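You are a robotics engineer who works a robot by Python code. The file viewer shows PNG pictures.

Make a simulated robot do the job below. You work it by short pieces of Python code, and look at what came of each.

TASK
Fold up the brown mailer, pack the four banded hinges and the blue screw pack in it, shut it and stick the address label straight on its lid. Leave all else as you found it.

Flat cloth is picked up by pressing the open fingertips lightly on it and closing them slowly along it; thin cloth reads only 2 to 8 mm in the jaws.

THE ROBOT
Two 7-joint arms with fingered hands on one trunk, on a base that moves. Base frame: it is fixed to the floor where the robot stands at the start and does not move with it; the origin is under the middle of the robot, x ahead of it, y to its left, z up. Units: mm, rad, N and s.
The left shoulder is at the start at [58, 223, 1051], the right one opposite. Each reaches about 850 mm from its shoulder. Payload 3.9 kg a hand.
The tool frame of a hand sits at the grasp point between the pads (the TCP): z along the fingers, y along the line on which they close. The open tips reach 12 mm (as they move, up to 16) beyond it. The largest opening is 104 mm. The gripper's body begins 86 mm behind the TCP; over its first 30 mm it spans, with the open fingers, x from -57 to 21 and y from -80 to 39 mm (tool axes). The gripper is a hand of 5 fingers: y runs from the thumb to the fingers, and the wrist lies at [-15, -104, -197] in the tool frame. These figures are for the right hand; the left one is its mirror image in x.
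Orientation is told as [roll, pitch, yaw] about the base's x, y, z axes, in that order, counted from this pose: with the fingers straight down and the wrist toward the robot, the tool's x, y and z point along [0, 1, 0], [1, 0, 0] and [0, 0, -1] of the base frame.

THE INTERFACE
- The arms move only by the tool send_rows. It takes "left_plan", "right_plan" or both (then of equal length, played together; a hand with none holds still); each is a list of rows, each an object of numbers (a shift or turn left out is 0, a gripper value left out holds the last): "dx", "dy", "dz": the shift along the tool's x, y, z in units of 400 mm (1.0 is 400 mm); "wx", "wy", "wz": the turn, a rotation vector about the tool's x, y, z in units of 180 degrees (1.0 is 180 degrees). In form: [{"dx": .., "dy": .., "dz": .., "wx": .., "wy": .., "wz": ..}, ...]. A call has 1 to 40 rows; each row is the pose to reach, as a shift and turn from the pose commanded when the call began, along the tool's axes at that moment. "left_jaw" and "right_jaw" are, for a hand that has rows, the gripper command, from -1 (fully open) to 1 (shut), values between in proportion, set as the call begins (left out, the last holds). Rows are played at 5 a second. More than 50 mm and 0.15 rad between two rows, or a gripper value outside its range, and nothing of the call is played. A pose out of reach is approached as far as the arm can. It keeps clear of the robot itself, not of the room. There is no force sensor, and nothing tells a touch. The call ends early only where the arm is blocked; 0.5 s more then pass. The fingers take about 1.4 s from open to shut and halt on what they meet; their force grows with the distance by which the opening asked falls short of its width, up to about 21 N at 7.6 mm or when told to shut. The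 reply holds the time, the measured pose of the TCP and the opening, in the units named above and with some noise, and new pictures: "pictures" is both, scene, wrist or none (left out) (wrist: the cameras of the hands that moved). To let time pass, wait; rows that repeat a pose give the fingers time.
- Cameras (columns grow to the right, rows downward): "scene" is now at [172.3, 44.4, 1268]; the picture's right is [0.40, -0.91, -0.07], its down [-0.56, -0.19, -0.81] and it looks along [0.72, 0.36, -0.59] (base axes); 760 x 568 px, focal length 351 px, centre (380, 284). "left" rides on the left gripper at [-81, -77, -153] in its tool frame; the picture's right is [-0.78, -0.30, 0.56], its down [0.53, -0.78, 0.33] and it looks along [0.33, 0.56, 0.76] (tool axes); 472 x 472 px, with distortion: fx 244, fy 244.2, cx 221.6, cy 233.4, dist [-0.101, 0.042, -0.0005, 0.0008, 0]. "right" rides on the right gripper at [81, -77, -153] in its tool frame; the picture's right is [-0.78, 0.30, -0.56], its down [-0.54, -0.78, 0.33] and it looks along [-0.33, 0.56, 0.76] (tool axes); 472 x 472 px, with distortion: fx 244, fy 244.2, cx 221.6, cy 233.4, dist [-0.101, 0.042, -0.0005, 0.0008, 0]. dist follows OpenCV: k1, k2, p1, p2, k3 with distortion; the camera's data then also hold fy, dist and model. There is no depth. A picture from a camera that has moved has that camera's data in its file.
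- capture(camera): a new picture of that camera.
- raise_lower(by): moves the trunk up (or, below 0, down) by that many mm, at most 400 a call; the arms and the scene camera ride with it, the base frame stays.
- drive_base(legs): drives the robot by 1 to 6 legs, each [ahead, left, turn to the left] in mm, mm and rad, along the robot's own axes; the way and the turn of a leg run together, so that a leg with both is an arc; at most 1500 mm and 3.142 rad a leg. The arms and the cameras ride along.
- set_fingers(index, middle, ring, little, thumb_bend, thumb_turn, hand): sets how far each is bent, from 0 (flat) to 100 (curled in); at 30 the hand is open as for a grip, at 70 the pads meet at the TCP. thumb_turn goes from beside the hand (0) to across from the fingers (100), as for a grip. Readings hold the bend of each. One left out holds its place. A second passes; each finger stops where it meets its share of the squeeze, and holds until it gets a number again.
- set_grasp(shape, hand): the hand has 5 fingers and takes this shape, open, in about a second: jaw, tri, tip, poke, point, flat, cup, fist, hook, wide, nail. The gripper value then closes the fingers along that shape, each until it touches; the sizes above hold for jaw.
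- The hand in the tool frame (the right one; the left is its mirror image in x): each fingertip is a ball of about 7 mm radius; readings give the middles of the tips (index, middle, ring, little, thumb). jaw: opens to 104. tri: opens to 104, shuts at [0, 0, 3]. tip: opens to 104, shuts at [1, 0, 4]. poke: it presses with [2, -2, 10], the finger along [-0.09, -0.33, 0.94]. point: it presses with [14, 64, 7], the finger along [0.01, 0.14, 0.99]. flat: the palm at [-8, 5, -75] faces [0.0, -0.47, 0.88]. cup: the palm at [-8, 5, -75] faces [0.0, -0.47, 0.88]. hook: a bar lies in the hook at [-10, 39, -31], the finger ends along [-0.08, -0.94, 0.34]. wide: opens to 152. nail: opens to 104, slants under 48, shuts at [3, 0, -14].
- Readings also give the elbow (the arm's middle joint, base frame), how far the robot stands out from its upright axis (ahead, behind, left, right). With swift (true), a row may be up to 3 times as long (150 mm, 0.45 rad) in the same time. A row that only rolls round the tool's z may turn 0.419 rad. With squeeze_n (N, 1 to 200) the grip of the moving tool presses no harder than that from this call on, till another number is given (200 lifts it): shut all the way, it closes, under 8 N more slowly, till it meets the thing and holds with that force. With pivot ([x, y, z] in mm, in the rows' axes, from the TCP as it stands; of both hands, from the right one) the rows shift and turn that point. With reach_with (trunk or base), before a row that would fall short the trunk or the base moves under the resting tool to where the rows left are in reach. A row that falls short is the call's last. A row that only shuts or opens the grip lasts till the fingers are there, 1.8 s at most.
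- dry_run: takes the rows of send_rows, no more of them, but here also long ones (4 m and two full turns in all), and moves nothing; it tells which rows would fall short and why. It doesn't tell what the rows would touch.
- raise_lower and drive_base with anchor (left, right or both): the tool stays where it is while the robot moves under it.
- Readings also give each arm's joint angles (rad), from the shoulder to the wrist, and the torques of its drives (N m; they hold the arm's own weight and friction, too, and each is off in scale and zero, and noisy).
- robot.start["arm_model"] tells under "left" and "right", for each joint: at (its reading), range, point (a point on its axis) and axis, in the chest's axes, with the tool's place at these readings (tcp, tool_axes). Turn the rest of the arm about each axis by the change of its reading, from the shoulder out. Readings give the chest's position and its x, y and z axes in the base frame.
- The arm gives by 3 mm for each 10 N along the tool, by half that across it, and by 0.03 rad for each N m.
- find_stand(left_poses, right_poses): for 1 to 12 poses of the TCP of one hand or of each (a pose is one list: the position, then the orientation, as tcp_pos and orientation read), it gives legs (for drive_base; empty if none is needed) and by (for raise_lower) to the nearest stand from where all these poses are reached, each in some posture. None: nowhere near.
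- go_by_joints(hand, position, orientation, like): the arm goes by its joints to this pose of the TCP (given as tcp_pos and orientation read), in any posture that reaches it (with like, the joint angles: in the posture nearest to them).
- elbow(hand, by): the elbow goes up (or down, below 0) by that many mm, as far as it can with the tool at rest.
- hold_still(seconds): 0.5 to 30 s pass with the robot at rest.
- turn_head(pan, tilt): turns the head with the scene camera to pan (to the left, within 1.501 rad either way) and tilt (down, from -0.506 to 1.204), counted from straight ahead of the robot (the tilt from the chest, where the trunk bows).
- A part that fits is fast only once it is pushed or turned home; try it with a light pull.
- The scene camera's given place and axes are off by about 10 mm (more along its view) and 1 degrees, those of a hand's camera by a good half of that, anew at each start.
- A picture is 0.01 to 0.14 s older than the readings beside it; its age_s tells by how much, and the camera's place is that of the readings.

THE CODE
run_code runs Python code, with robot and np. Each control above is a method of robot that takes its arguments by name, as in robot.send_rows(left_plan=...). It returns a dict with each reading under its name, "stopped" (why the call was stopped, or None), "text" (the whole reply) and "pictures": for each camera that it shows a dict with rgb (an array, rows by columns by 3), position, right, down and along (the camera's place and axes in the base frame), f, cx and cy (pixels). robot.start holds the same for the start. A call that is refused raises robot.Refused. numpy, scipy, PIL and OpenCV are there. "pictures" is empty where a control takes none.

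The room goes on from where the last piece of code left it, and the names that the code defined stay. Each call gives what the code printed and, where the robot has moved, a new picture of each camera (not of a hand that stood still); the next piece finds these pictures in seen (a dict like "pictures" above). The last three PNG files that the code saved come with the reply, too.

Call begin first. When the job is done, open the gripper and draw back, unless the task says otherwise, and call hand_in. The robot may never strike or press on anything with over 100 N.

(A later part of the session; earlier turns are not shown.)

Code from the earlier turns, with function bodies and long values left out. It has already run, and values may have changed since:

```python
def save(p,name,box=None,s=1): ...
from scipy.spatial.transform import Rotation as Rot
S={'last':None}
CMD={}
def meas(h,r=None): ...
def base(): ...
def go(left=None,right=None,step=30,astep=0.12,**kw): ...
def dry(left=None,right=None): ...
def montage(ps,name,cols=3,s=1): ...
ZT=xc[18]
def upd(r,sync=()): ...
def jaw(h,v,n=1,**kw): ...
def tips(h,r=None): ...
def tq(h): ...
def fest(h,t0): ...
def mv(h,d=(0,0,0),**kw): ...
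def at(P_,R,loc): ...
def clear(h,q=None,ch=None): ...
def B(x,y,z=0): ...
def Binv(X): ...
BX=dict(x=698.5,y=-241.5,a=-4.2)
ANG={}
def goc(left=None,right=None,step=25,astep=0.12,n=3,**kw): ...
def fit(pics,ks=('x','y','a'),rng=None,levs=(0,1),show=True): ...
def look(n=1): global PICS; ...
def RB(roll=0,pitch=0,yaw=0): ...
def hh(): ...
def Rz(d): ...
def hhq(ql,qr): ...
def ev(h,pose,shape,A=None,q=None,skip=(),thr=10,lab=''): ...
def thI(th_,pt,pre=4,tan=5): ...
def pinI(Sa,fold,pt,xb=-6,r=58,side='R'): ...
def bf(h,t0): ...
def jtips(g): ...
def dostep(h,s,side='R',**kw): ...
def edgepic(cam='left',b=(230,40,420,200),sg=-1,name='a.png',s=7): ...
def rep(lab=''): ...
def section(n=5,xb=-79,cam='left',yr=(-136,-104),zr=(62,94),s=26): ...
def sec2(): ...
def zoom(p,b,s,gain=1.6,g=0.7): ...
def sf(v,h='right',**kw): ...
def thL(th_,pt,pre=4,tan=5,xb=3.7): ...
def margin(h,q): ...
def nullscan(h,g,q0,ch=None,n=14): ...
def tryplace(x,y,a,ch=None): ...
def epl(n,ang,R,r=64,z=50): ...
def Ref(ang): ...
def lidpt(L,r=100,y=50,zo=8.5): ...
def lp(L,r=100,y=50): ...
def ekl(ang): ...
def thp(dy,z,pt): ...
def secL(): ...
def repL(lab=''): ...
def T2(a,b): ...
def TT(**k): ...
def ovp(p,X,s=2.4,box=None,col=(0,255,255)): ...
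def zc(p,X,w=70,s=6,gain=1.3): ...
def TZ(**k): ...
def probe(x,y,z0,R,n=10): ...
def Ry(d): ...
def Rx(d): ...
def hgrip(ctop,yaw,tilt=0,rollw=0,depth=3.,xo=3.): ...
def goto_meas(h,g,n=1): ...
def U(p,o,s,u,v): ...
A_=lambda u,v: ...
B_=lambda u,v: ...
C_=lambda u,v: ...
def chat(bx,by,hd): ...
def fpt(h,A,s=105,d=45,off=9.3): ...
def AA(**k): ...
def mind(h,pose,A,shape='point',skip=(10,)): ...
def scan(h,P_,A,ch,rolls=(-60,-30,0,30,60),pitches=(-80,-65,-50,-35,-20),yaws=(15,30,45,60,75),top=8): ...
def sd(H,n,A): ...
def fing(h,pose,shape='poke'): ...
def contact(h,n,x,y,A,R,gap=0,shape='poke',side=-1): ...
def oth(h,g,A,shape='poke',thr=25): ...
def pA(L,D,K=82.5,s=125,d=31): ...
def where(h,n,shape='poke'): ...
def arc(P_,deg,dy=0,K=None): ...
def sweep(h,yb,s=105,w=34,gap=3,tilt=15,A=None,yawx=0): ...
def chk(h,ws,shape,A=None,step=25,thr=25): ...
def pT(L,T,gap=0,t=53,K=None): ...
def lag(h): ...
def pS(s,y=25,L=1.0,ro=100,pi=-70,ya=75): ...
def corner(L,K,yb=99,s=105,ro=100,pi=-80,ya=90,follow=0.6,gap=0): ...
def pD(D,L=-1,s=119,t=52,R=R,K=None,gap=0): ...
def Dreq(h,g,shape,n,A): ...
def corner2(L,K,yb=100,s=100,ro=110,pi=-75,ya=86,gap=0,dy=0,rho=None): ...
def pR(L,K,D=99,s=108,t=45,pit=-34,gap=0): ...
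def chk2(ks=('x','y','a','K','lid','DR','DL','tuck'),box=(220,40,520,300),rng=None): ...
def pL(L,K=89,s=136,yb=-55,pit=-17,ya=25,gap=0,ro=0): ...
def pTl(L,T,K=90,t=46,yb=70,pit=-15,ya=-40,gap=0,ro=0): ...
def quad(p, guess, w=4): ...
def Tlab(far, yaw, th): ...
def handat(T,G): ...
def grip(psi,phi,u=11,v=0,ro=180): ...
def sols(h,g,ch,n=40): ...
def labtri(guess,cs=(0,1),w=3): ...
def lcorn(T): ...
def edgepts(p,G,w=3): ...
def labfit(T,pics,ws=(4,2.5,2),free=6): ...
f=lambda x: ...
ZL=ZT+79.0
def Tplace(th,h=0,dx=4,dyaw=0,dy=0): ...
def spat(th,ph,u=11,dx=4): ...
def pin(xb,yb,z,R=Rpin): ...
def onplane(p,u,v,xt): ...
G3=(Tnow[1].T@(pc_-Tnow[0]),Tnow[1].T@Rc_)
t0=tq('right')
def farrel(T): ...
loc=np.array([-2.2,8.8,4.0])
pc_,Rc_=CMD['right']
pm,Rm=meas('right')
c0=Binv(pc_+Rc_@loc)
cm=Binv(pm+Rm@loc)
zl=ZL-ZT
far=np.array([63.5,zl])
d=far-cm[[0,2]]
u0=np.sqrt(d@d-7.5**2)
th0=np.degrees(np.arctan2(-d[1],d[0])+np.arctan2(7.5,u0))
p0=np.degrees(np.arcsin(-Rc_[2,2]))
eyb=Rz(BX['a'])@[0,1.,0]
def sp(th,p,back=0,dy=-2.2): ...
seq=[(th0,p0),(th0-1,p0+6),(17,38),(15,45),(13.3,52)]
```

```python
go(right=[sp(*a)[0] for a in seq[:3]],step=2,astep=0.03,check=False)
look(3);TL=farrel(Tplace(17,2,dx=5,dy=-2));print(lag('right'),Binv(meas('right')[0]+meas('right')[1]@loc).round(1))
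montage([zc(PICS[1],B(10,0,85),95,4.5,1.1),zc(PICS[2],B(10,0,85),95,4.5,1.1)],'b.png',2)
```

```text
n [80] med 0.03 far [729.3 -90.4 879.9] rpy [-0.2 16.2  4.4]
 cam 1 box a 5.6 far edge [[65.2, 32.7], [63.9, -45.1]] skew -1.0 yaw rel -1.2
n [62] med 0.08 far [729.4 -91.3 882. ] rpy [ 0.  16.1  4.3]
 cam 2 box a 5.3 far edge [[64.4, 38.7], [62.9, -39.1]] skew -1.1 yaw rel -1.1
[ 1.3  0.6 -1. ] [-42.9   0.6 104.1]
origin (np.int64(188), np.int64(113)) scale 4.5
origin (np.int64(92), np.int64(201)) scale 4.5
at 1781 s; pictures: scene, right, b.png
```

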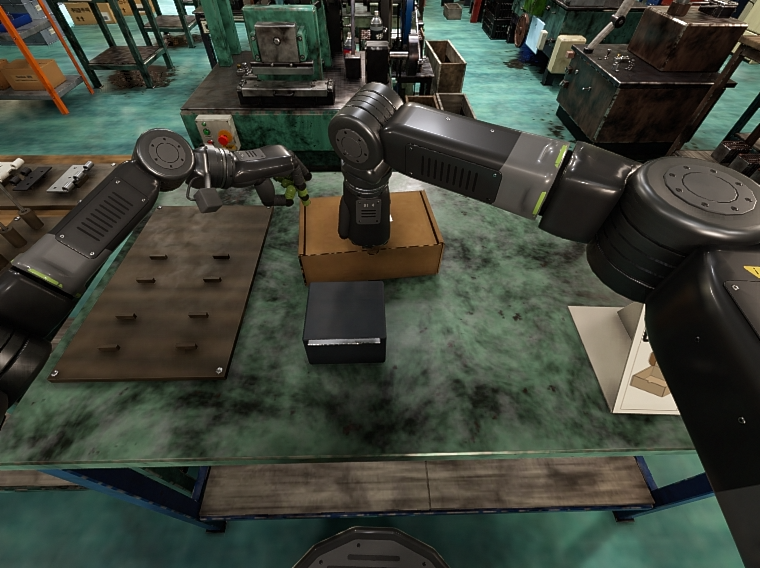

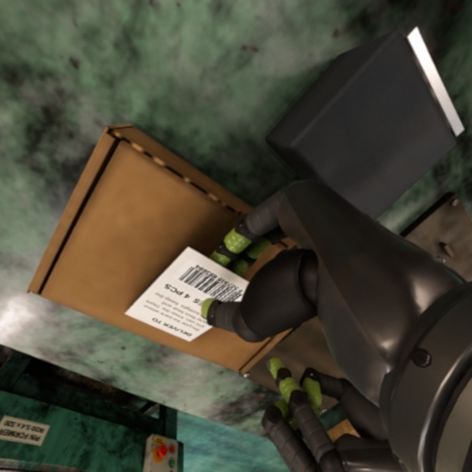

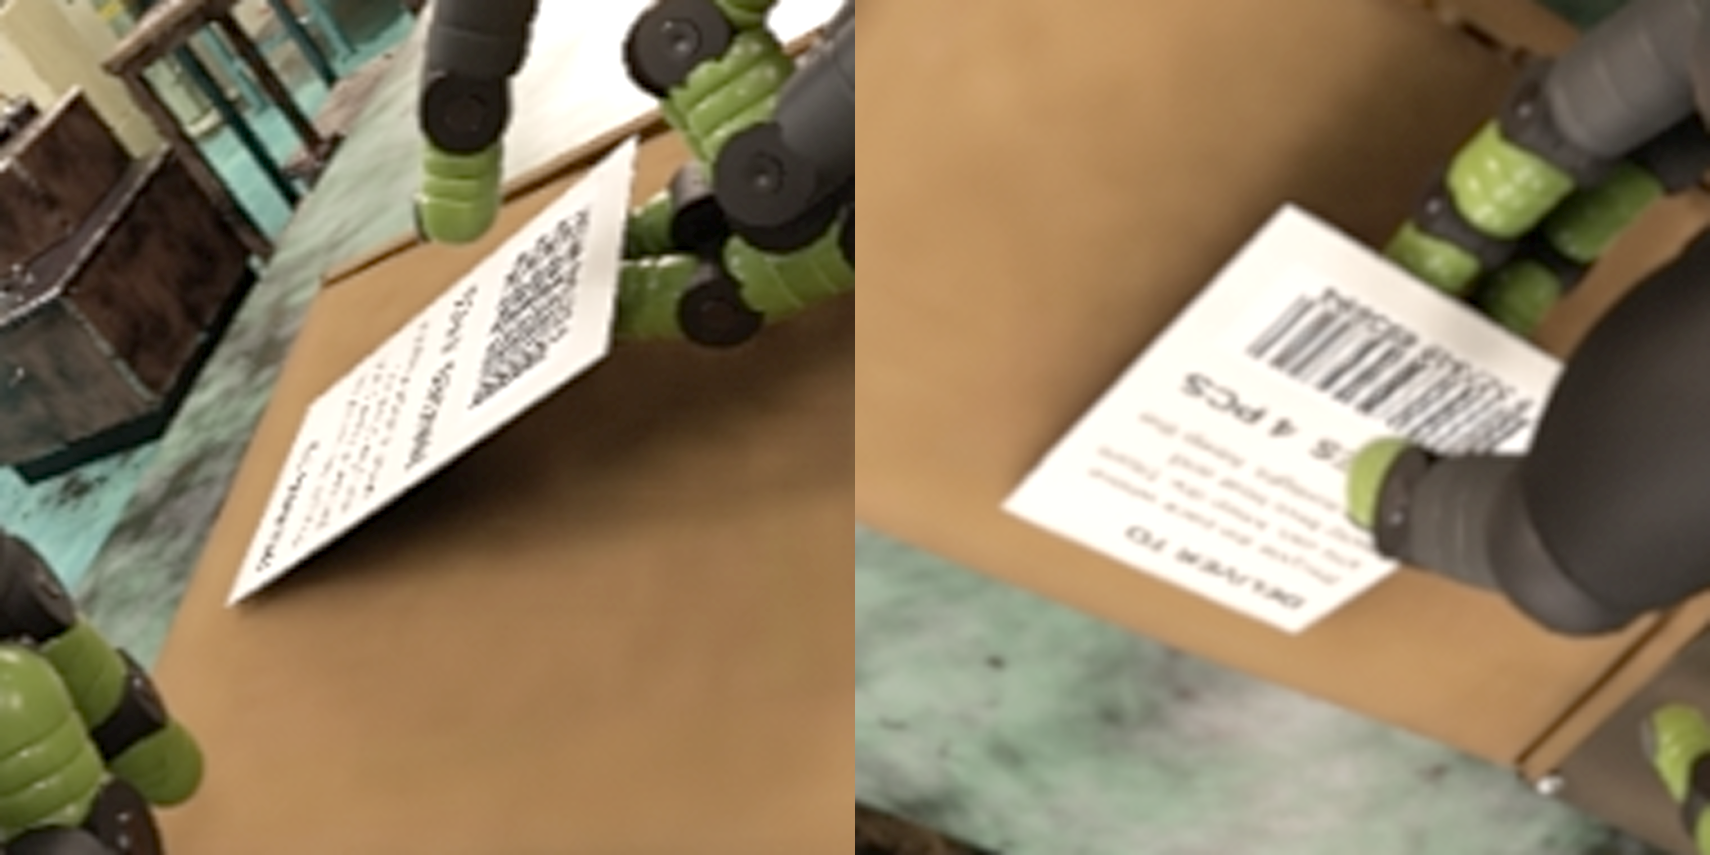

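```python
go(right=[sp(15,45,dy=-4.2)[0],sp(13.3,52,dy=-4.6)[0],sp(12,54,dy=-4.6)[0]],step=2,astep=0.03,check=False)
look(3);TL=farrel(Tplace(12,2,dx=5,dy=-3));print(lag('right'),Binv(meas('right')[0]+meas('right')[1]@loc).round(1),sp(12,54)[1:])
montage([zc(PICS[1],B(-5,0,85),95,4.5,1.1),zc(PICS[2],B(10,0,85),95,4.5,1.1)],'b.png',2)
```

```text
n [73] med 0.03 far [729.3 -90.8 879.7] rpy [-0.1 11.4  5.2]
 cam 1 box a 5.7 far edge [[64.1, 32.7], [63.6, -44.8]] skew -0.4 yaw rel -0.5
n [61] med 0.08 far [728.9 -92.  880.8] rpy [-0.  11.3  5. ]
 cam 2 box a 5.5 far edge [[62.2, 36.5], [61.5, -40.8]] skew -0.5 yaw rel -0.5
[0.2 1.3 0.5] [-48.4  -1.   96.9] (np.float64(15.9), np.float64(5.7), np.float64(15.0))
origin (np.int64(201), np.int64(108)) scale 4.5
origin (np.int64(91), np.int64(227)) scale 4.5
at 1784 s; pictures: scene, right, b.png
```

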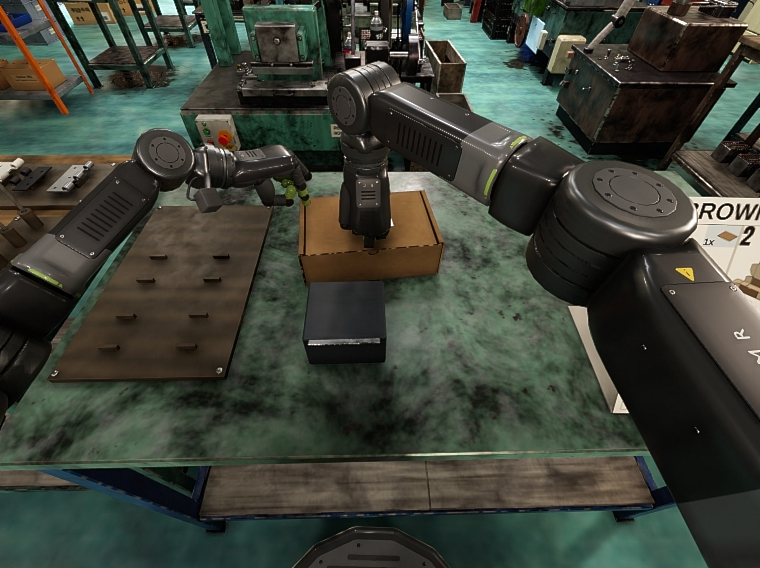

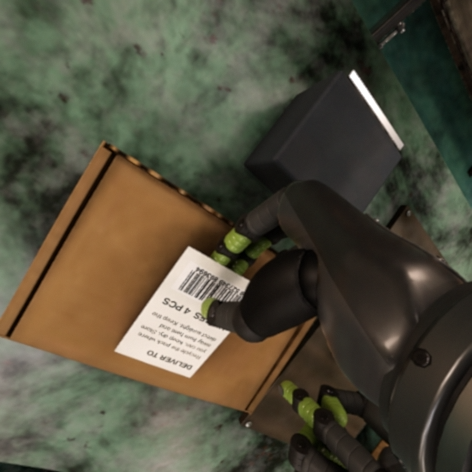

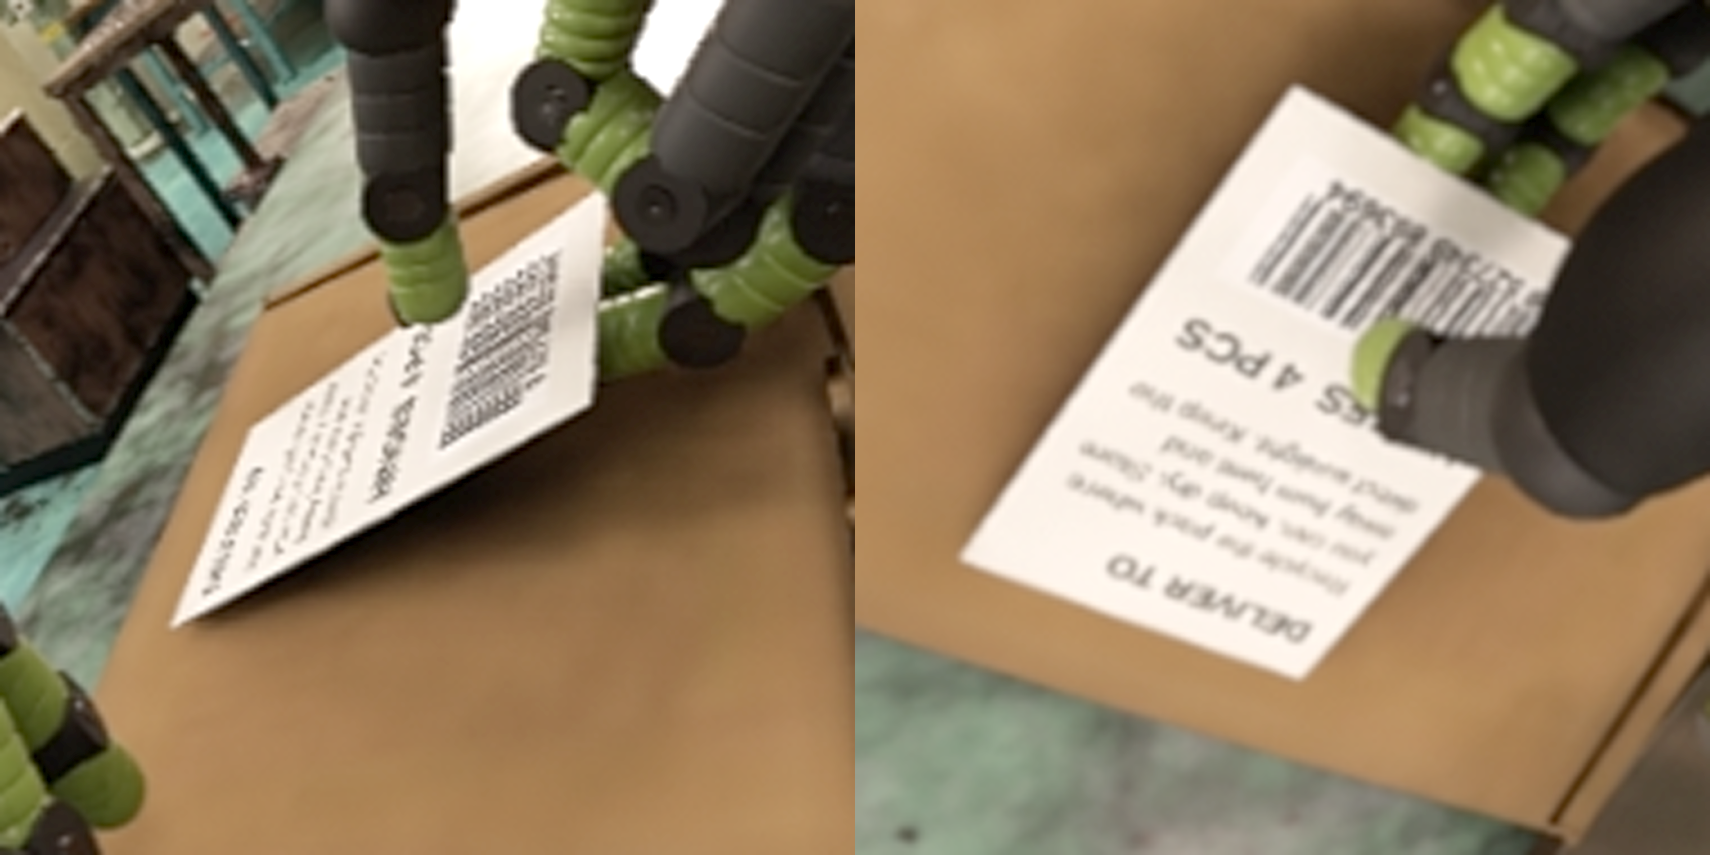

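```python
exb=Rz(BX['a'])@[1.,0,0];t0=tq('right')
mv('right',-exb*0.5-eyb*0.7+[0,0,-4.5],step=1.5,check=False);print(fest('right',t0).round(1),lag('right'))
mv('right',-exb*4,step=1.0,check=False)
look(3);TL=farrel(Tplace(9,2,dx=4,dy=-3));print(lag('right'),Binv(meas('right')[0]+meas('right')[1]@loc).round(1),fest('right',t0).round(1))
montage([zc(PICS[1],B(-5,0,85),95,4.5,1.1),zc(PICS[2],B(10,0,85),95,4.5,1.1)],'b.png',2)
```

```text
[-0.3 -0.2  0.2] [0.2 1.1 0.3]
n [74] med 0.07 far [729.8 -90.9 879.7] rpy [-0.1  8.6  5.2]
 cam 1 box a 5.7 far edge [[64.6, 32.5], [64.1, -45.1]] skew -0.3 yaw rel -0.5
n [62] med 0.09 far [729.9 -91.1 882. ] rpy [-0.   8.6  5.2]
 cam 2 box a 5.7 far edge [[62.6, 39.2], [61.9, -38.7]] skew -0.5 yaw rel -0.5
[0.2 0.8 0.3] [-53.   -2.2  92.2] [-0.3 -0.1  0.3]
origin (np.int64(201), np.int64(108)) scale 4.5
origin (np.int64(90), np.int64(232)) scale 4.5
at 1786 s; pictures: scene, right, b.png
```

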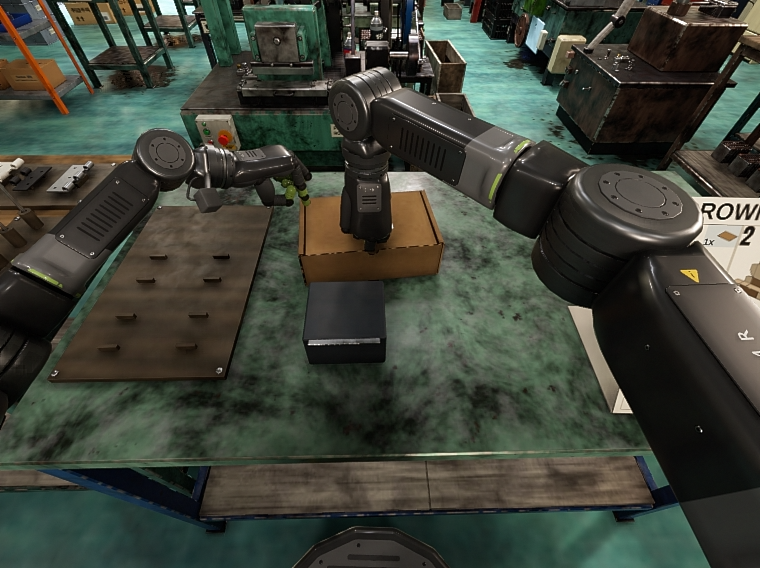

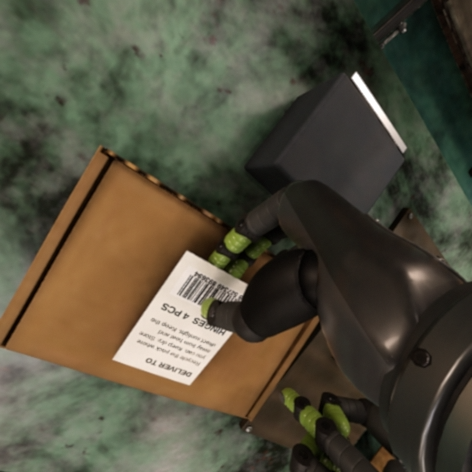

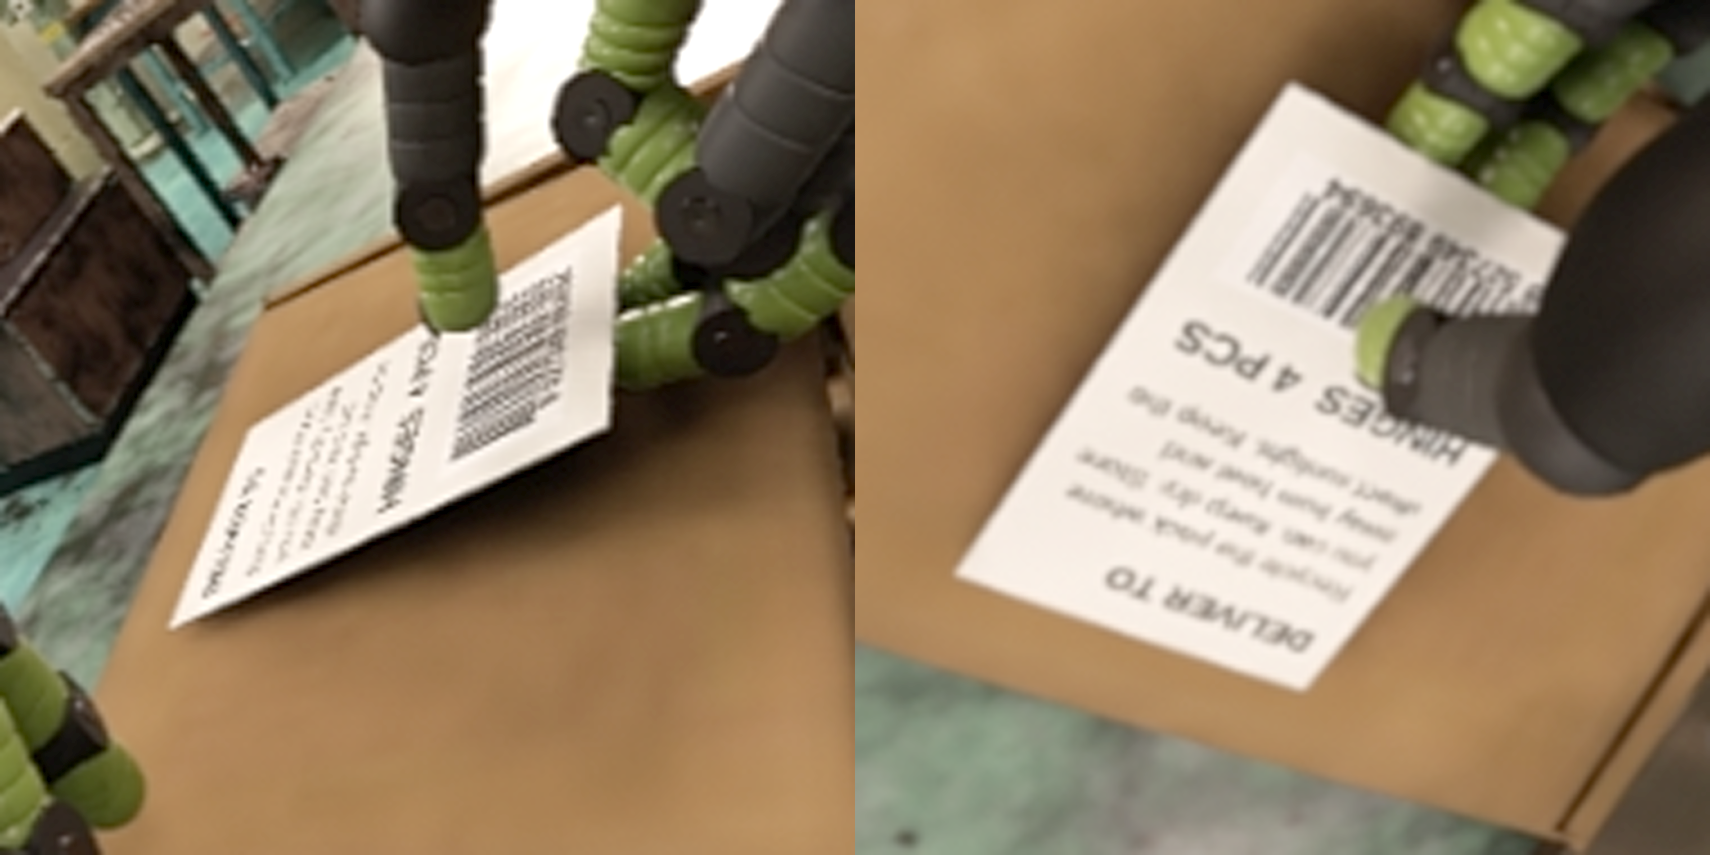

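```python
mv('right',-exb*1+[0,0,-1.5],step=1.0,check=False);mv('right',-exb*9,step=0.8,check=False);upd(robot.hold_still(seconds=0.5),())
look(3);TL=farrel(Tplace(0,2,dx=5,dy=-3));print(lag('right'),Binv(meas('right')[0]+meas('right')[1]@loc).round(1),fest('right',t0).round(1))
montage([zc(PICS[1],B(-5,0,85),95,4.5,1.1),zc(PICS[2],B(10,0,85),95,4.5,1.1)],'b.png',2)
```

```text
n [80] med 0.07 far [733.7 -92.1 879.4] rpy [-0.  -1.8  4.1]
 cam 1 box a 5.7 far edge [[69.0, 31.2], [66.9, -46.0]] skew -1.6 yaw rel -1.6
n [70] med 0.08 far [734.1 -91.1 881. ] rpy [-0.1 -1.8  3.9]
 cam 2 box a 5.2 far edge [[67.0, 36.6], [65.3, -40.9]] skew -1.2 yaw rel -1.3
[ 1.1  0.6 -0.6] [-62.1  -2.5  89.8] [-0.1 -0.1 -0.2]
origin (np.int64(201), np.int64(108)) scale 4.5
origin (np.int64(85), np.int64(243)) scale 4.5
at 1790 s; pictures: scene, right, b.png
```

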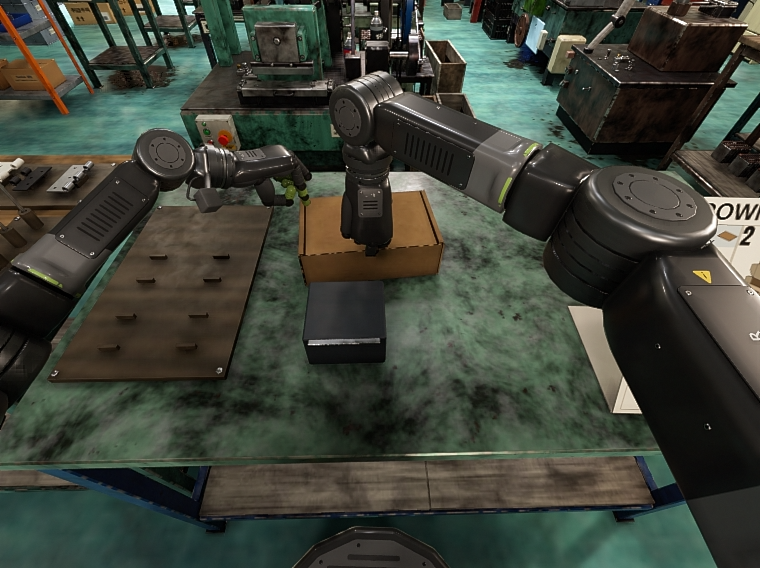

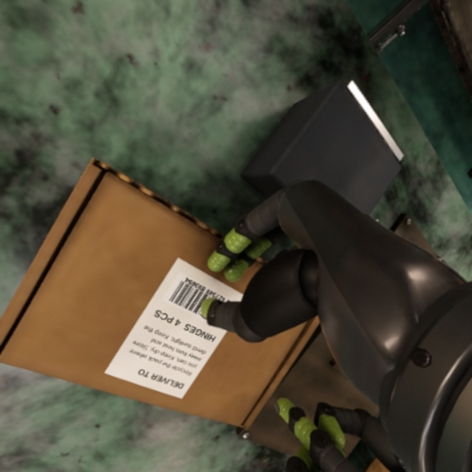

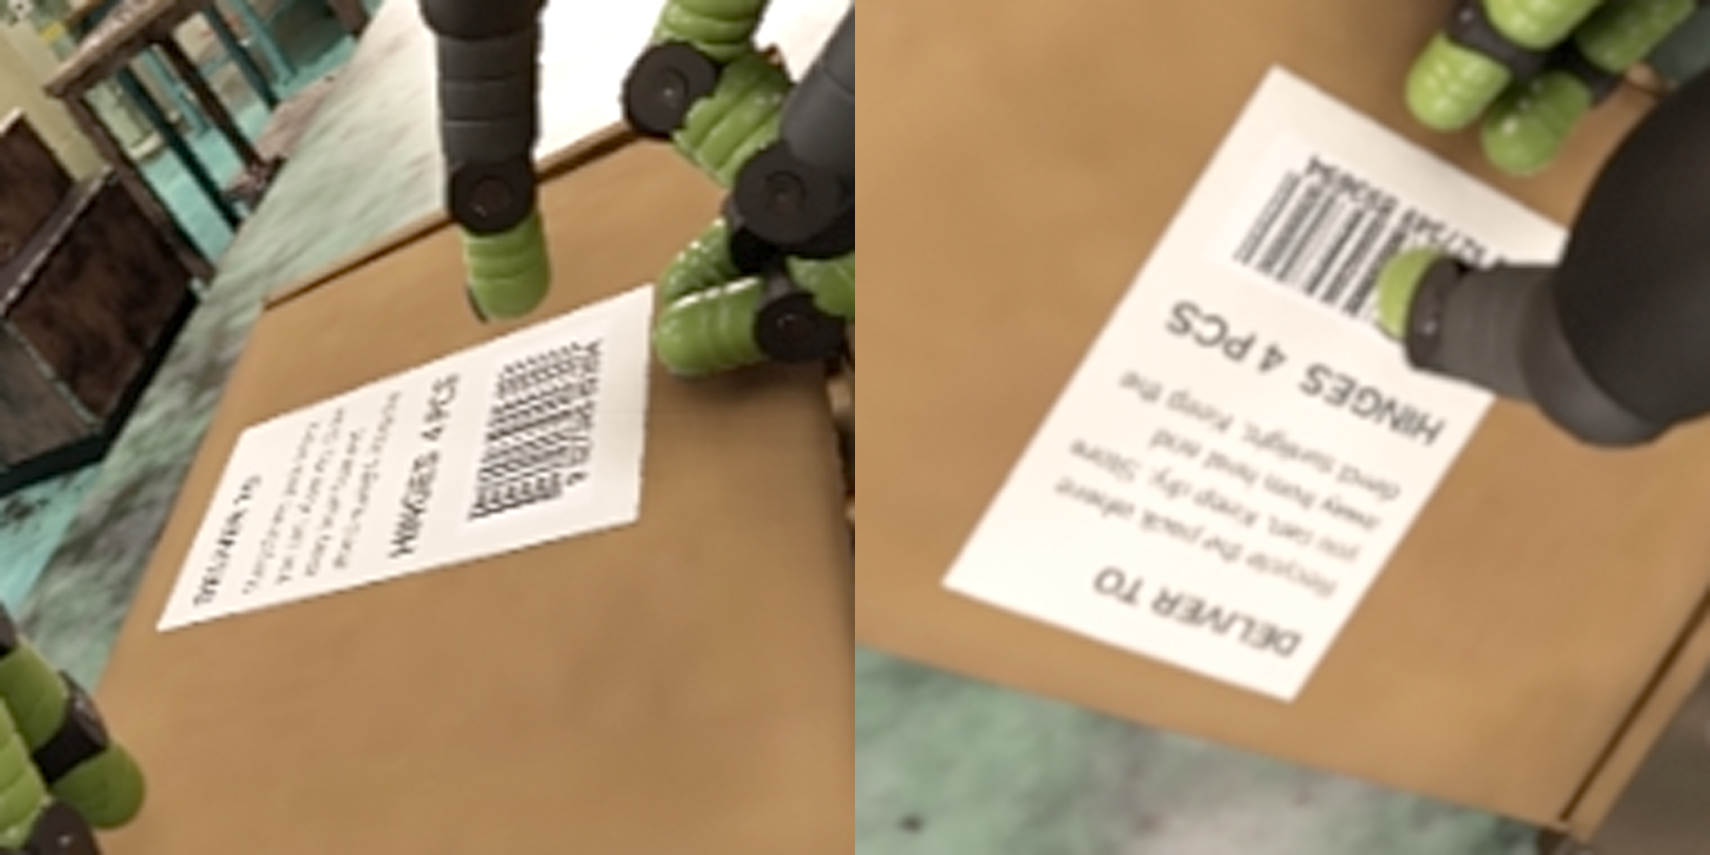

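```python
mv('right',(-2,0,15),step=3,check=False);g0=CMD['right']
Rr=Rot.from_rotvec(eyb*np.radians(-18)).as_matrix()@g0[1]
ws=[(g0[0]+[-20,0,50],g0[1]),(g0[0]+[-35,-150,100],Rr)]
chk('right',ws,'tri');goc(right=ws,step=18,n=4);print(clear('right'),hh())
wl=[pin(10,60,35),pin(10,-3,22)]
for w in (pin(10,-3,8),pin(52,-28,8),pin(-32,-28,8)): q=ev('left',w,'poke',ANG,thr=20);print(hhq(q,S['last']['right_joint angles']))
goc(left=wl,step=15,n=5);print(hh(),tips('left')[0].round(1),Binv(tips('left')[0]).round(1))
```

```text
right {} [ 85  78 157] 0.001 [ 1.9  0.6 -1.5  1.6  1.5 -1.6 -2.2]
[ 89 178 222] 274
 left [681. -94. 888.] e0.000 [ 1.3  0.4 -1.   1.2  1.6 -0.7 -0.6] [414  79  88] {'lid': (0, 10)}
175
 left [ 726. -114.  888.] e0.000 [ 1.3  0.2 -0.9  0.8  1.7 -0.8 -0.8] [405  94 101] {'lid': (0, 10)}
167
 left [ 642. -123.  888.] e0.000 [ 1.2  0.5 -1.1  1.4  1.4 -0.6 -0.4] [374  73  88] {'lid': (0, 10)}
145
170 [679.6 -96.4 901.3] [ 10.5  -2.8 102.8]
at 1799 s; pictures: scene, right, left
```

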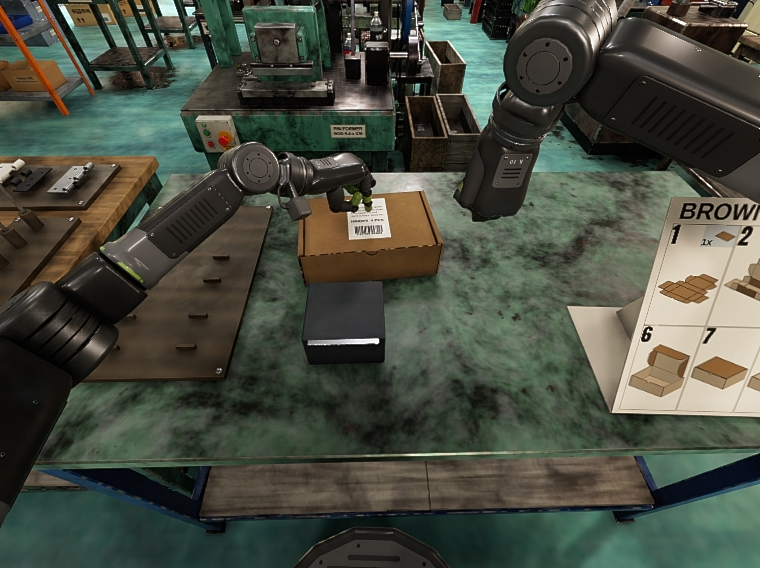

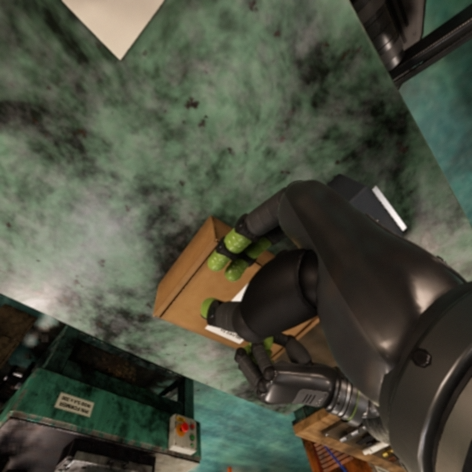

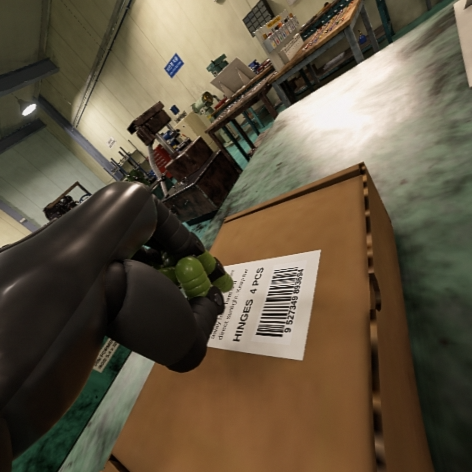

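```python
def press(xb,yb,F=14,hold=2,z0=13,verbose=True):
    go(left=pin(xb,yb,22),step=15);go(left=pin(xb,yb,z0+2),step=5);mv('left',(0,0,-2),check=False);t0=tq('left')
    for i in range(12):
        mv('left',(0,0,-2),check=False);f=fest('left',t0)
        if verbose: print(' ',lag('left'),f.round(1),Binv(tips('left')[0]).round(1))
        if f[2]>F: break
    upd(robot.hold_still(seconds=hold),());print(xb,yb,'force',fest('left',t0).round(1),Binv(tips('left')[0]).round(1))
    go(left=pin(xb,yb,22),step=4,check=False)
press(10,-3)
go(left=pin(0,95,50),step=15)
look(3);TL=farrel(Tplace(-1.8,2,dx=9,dy=-4,dyaw=-1.4)) if False else labfit(TL,PICS[:2],ws=(5,3,2))
save(zoom(PICS[0],(280,170,470,300),6,1.0,1),'a.png')
```

```text
[0.1 0.2 0.9] [-0.6  0.7  0.2] [11.6 -2.6 90.9]
  [-0.3 -0.4  1.3] [-0.3  0.7 -0.3] [11.1 -3.2 89.3]
  [-0.4 -1.2  0.3] [ 1.6 -1.3 -0.7] [11.  -3.9 86.3]
  [-0.9  0.8  1. ] [ 0.7 -0.   1.6] [11.4 -2.4 84.9]
  [-0.4  0.7  2.9] [-1.5 -0.5  4.6] [10.4 -2.4 85.5]
  [-1.   0.5  4.6] [-1.7  0.   6.3] [11.2 -2.5 85.7]
  [-0.9  0.5  6.5] [-2.7  1.6 10.4] [11.2 -2.6 85.6]
  [-1.4 -1.1 10.6] [-3.2  1.2 12.7] [10.6 -4.1 87.7]
  [-1.2 -1.4 12.6] [-1.3  1.7 14.6] [10.7 -4.4 87.7]
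10 -3 force [-1.3  2.  15.3] [10.6 -4.3 87.9]
n [80, 80] med 0.12 far [732.9 -91.  880.8] rpy [ 0.2 -1.8  4.2]
at 1811 s; pictures: scene, left, a.png
```

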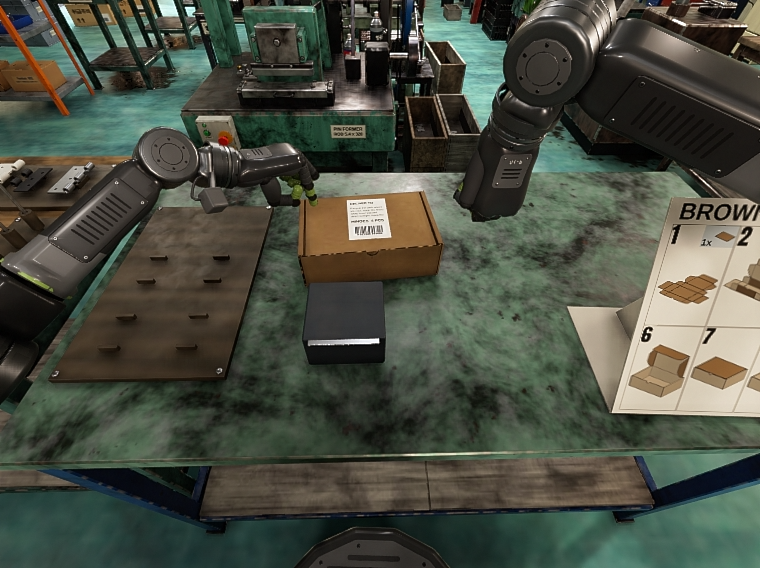

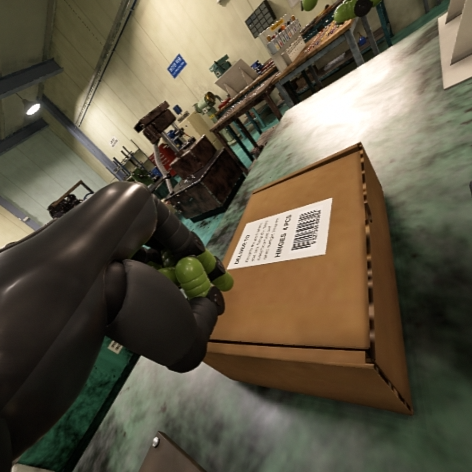

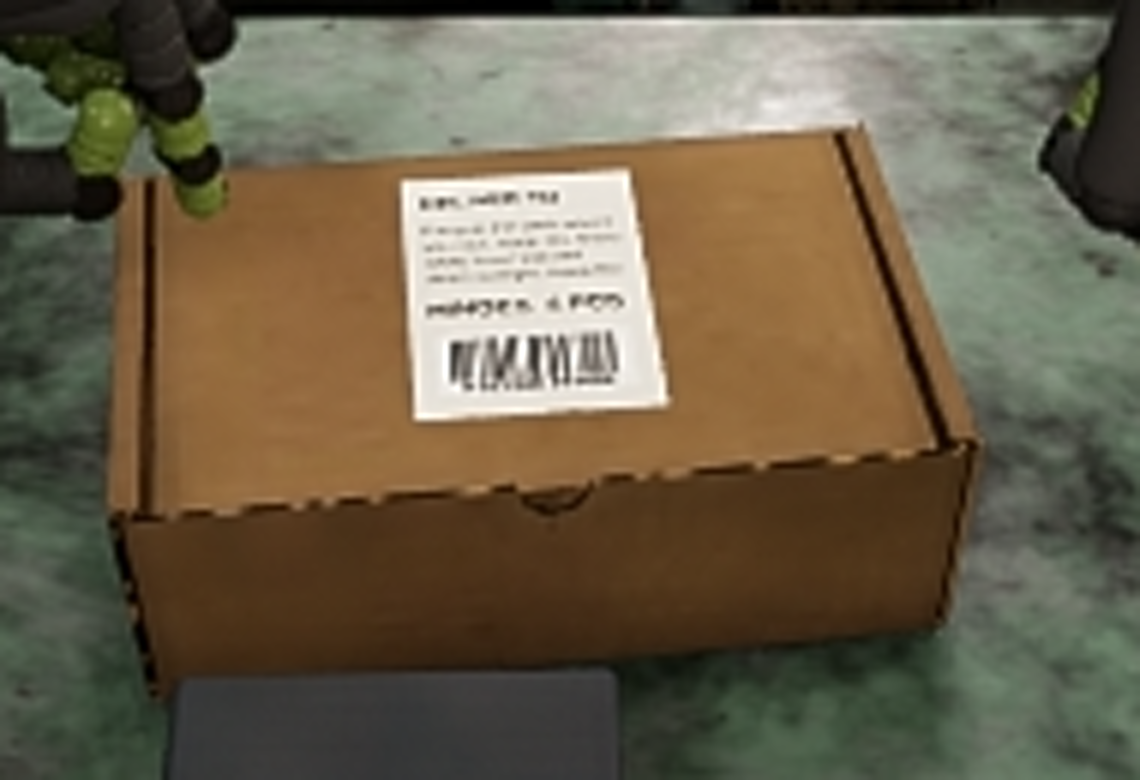

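```python
print(Binv(lcorn(TL)).round(1))
go(left=pin(20,50,30),step=15)
for xb,yb in ((51,21),(50,-27),(-35,-25),(-35,23)):
    press(xb,yb,F=10,hold=1,z0=11,verbose=False)
go(left=pin(0,95,50),step=15)
look(3);TL=labfit(TL,PICS[:2],ws=(5,3,2));fit(PICS[:2],('x','y','a'));print(Binv(lcorn(TL)).round(1))
save(zoom(PICS[0],(280,170,470,300),6,1.0,1),'a.png')
```

```text
[[ 65.2  35.2  82.5]
 [ 63.  -40.8  82.2]
 [-50.4 -37.5  78.6]
 [-48.2  38.5  78.9]]
51 21 force [-2.9  2.5 12.6] [51.5 20.6 87.1]
50 -27 force [-0.9  0.3 10.3] [ 50.4 -29.   87.1]
-35 -25 force [-0.4 -0.2 12.2] [-32.4 -27.5  85. ]
-35 23 force [-1.   0.8 10.2] [-32.2  21.9  84.7]
n [80, 80] med 0.11 far [732.5 -91.  880.8] rpy [ 0.1 -1.8  4.2]
{'x': 667.9, 'y': -94.0, 'a': 5.9} 400.9
[[ 65.6  34.4  82.4]
 [ 63.5 -41.6  82.3]
 [-49.9 -38.3  78.6]
 [-47.7  37.6  78.8]]
at 1851 s; pictures: scene, a.png
```

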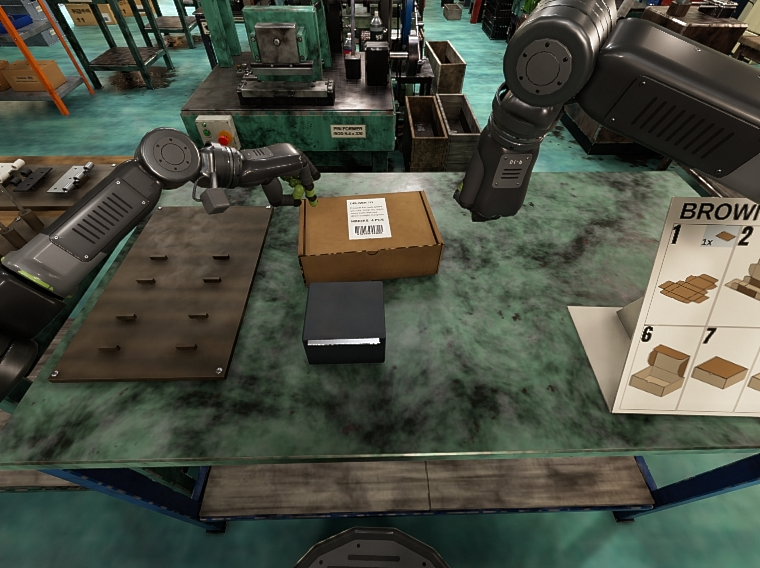

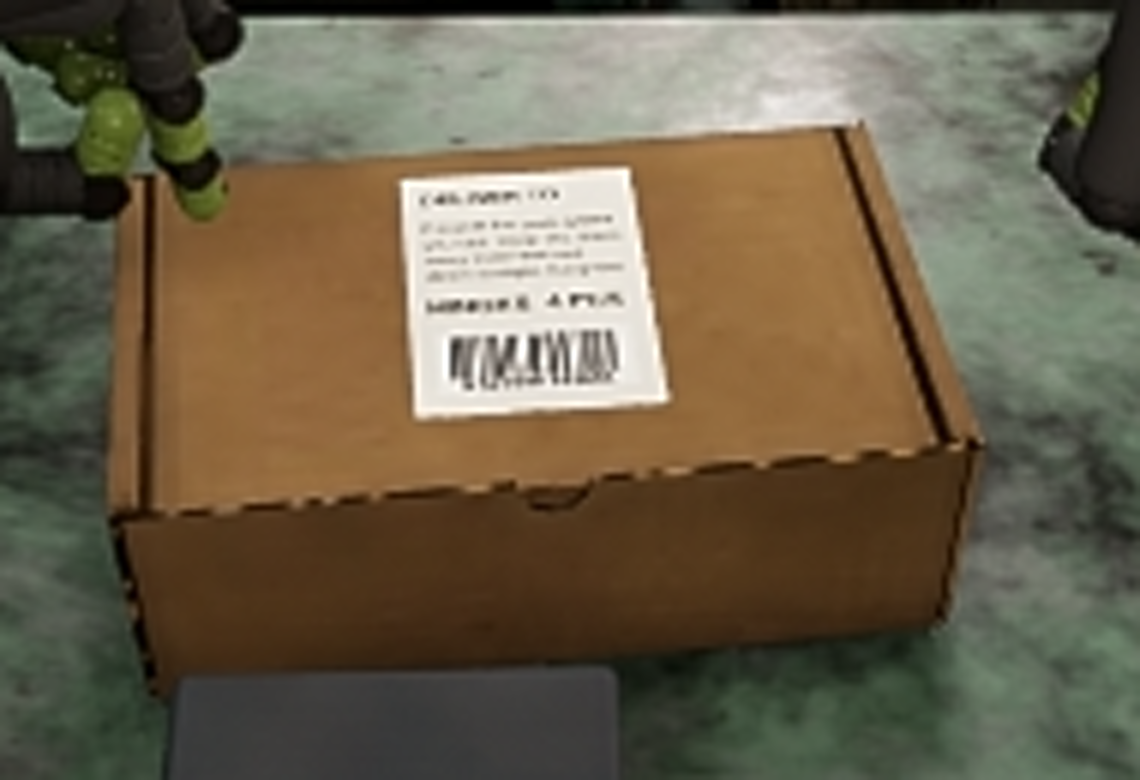

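```python
T_before=TL;Bb=dict(BX)
go(left=[pin(15,40,30),pin(15,-2,20)],step=15);go(left=pin(15,-2,12),step=4);mv('left',(0,0,-2),check=False);t0=tq('left')
for i in range(6):
    mv('left',(0,0,-1.5),check=False);f=fest('left',t0);print(lag('left'),f.round(1),Binv(tips('left')[0]).round(1))
    if f[2]>3.5: break
for i in range(5):
    mv('left',-exb*3,step=1.5,check=False);print(lag('left'),fest('left',t0).round(1),Binv(tips('left')[0]).round(1))
mv('left',(0,0,18),step=3,check=False);go(left=pin(0,95,50),step=15)
look(3);TL=labfit(TL,PICS[:2],ws=(8,5,3,2));fit(PICS[:2],('x','y','a'));print(Binv(lcorn(TL)).round(1))
save(zoom(PICS[0],(280,170,470,300),6,1.0,1),'a.png')
```

```text
[ 0.2 -1.9  0.5] [ 0.6 -1.2 -0.7] [14.5 -2.3 88.8]
[ 0.3 -1.4  1.2] [-0.2  0.4  2.5] [14.7 -2.9 85.9]
[ 0.1 -1.5  2.2] [-0.5  0.2  3.7] [15.5 -1.2 86.3]
[ 0.5 -3.2  0.8] [1.  0.5 3. ] [14.5 -8.6 86.2]
[ 1.8 -2.4  0.6] [ 1.2 -1.   3.7] [12.7 -6.3 84.5]
[ 0.4 -2.5  2.4] [ 1.6 -2.   2.8] [ 7.2 -3.7 86.7]
[ 2.  -1.9  0.7] [ 1.8 -0.3  4. ] [ 5.8 -3.2 85. ]
[ 2.  -1.6  2. ] [ 1.  -0.4  4.1] [ 4.1 -5.1 87.3]
n [80, 80] med 0.09 far [732.7 -91.1 880.5] rpy [ 0.2 -1.9  4.2]
{'x': 667.8, 'y': -93.7, 'a': 6.0} 402.0
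[[ 65.9  33.7  82.2]
 [ 63.6 -42.2  81.9]
 [-49.8 -38.7  78.3]
 [-47.5  37.3  78.5]]
at 1864 s; pictures: scene, a.png
```

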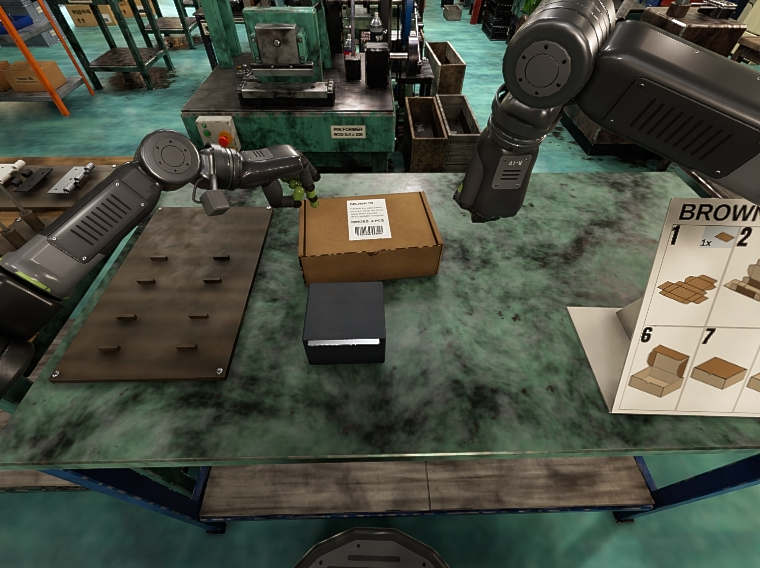

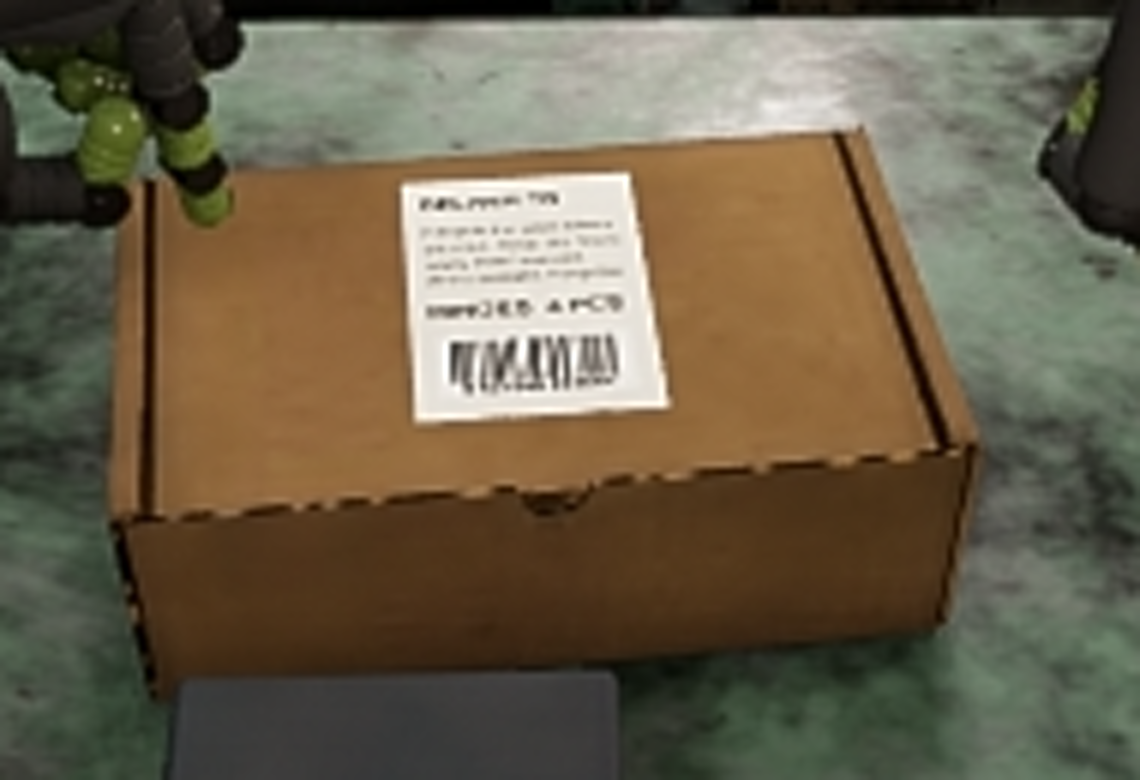

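```python
gl=CMD['left'];gr=CMD['right']
wl=[(gl[0]+[0,30,60],gl[1]),(np.array([560,150,1030.]),RB(0,-25,-45))]
wr=[(gr[0]+[-10,15,50],gr[1])]
chk('left',wl,'poke');chk('right',wr,'tri')
goc(left=wl,right=wr,step=20,n=5)
upd(robot.set_grasp(shape='jaw',hand='left'),());upd(robot.set_grasp(shape='jaw',hand='right'),())
jaw('left',-1,3,squeeze_n=200);jaw('right',-1,3,squeeze_n=200)
print(S['last']['left_width'],S['last']['right_width'],meas('left')[0],meas('right')[0])
b,h0=base()
for d in (0,40,80,120,160,200,250):
    ch=chat(b[0]-d*np.cos(h0),b[1]-d*np.sin(h0),h0);print(d,clear('left',None,ch),clear('right',None,ch))
```

```text
left {} [496 161 127] 0.002 [ 1.3  1.2 -0.9  1.9  1.6 -0.8 -0. ]
right {} [ 97 188 238] 0.002 [ 1.9  0.5 -1.4  1.6  1.6 -1.7 -2.2]
97.8 97.6 [ 560.679  148.913 1032.   ] [ 562.579 -240.364 1061.3  ]
0 [597 252 204] [121 214 273]
40 [632 277 173] [117 201 273]
80 [667 306 144] [116 193 273]
120 [702 336 119] [116 191 273]
160 [732 368  98] [124 194 273]
200 [759 387  83] [141 198 271]
250 [794 409  79] [169 204 265]
at 1873 s; pictures: scene, right, left
```

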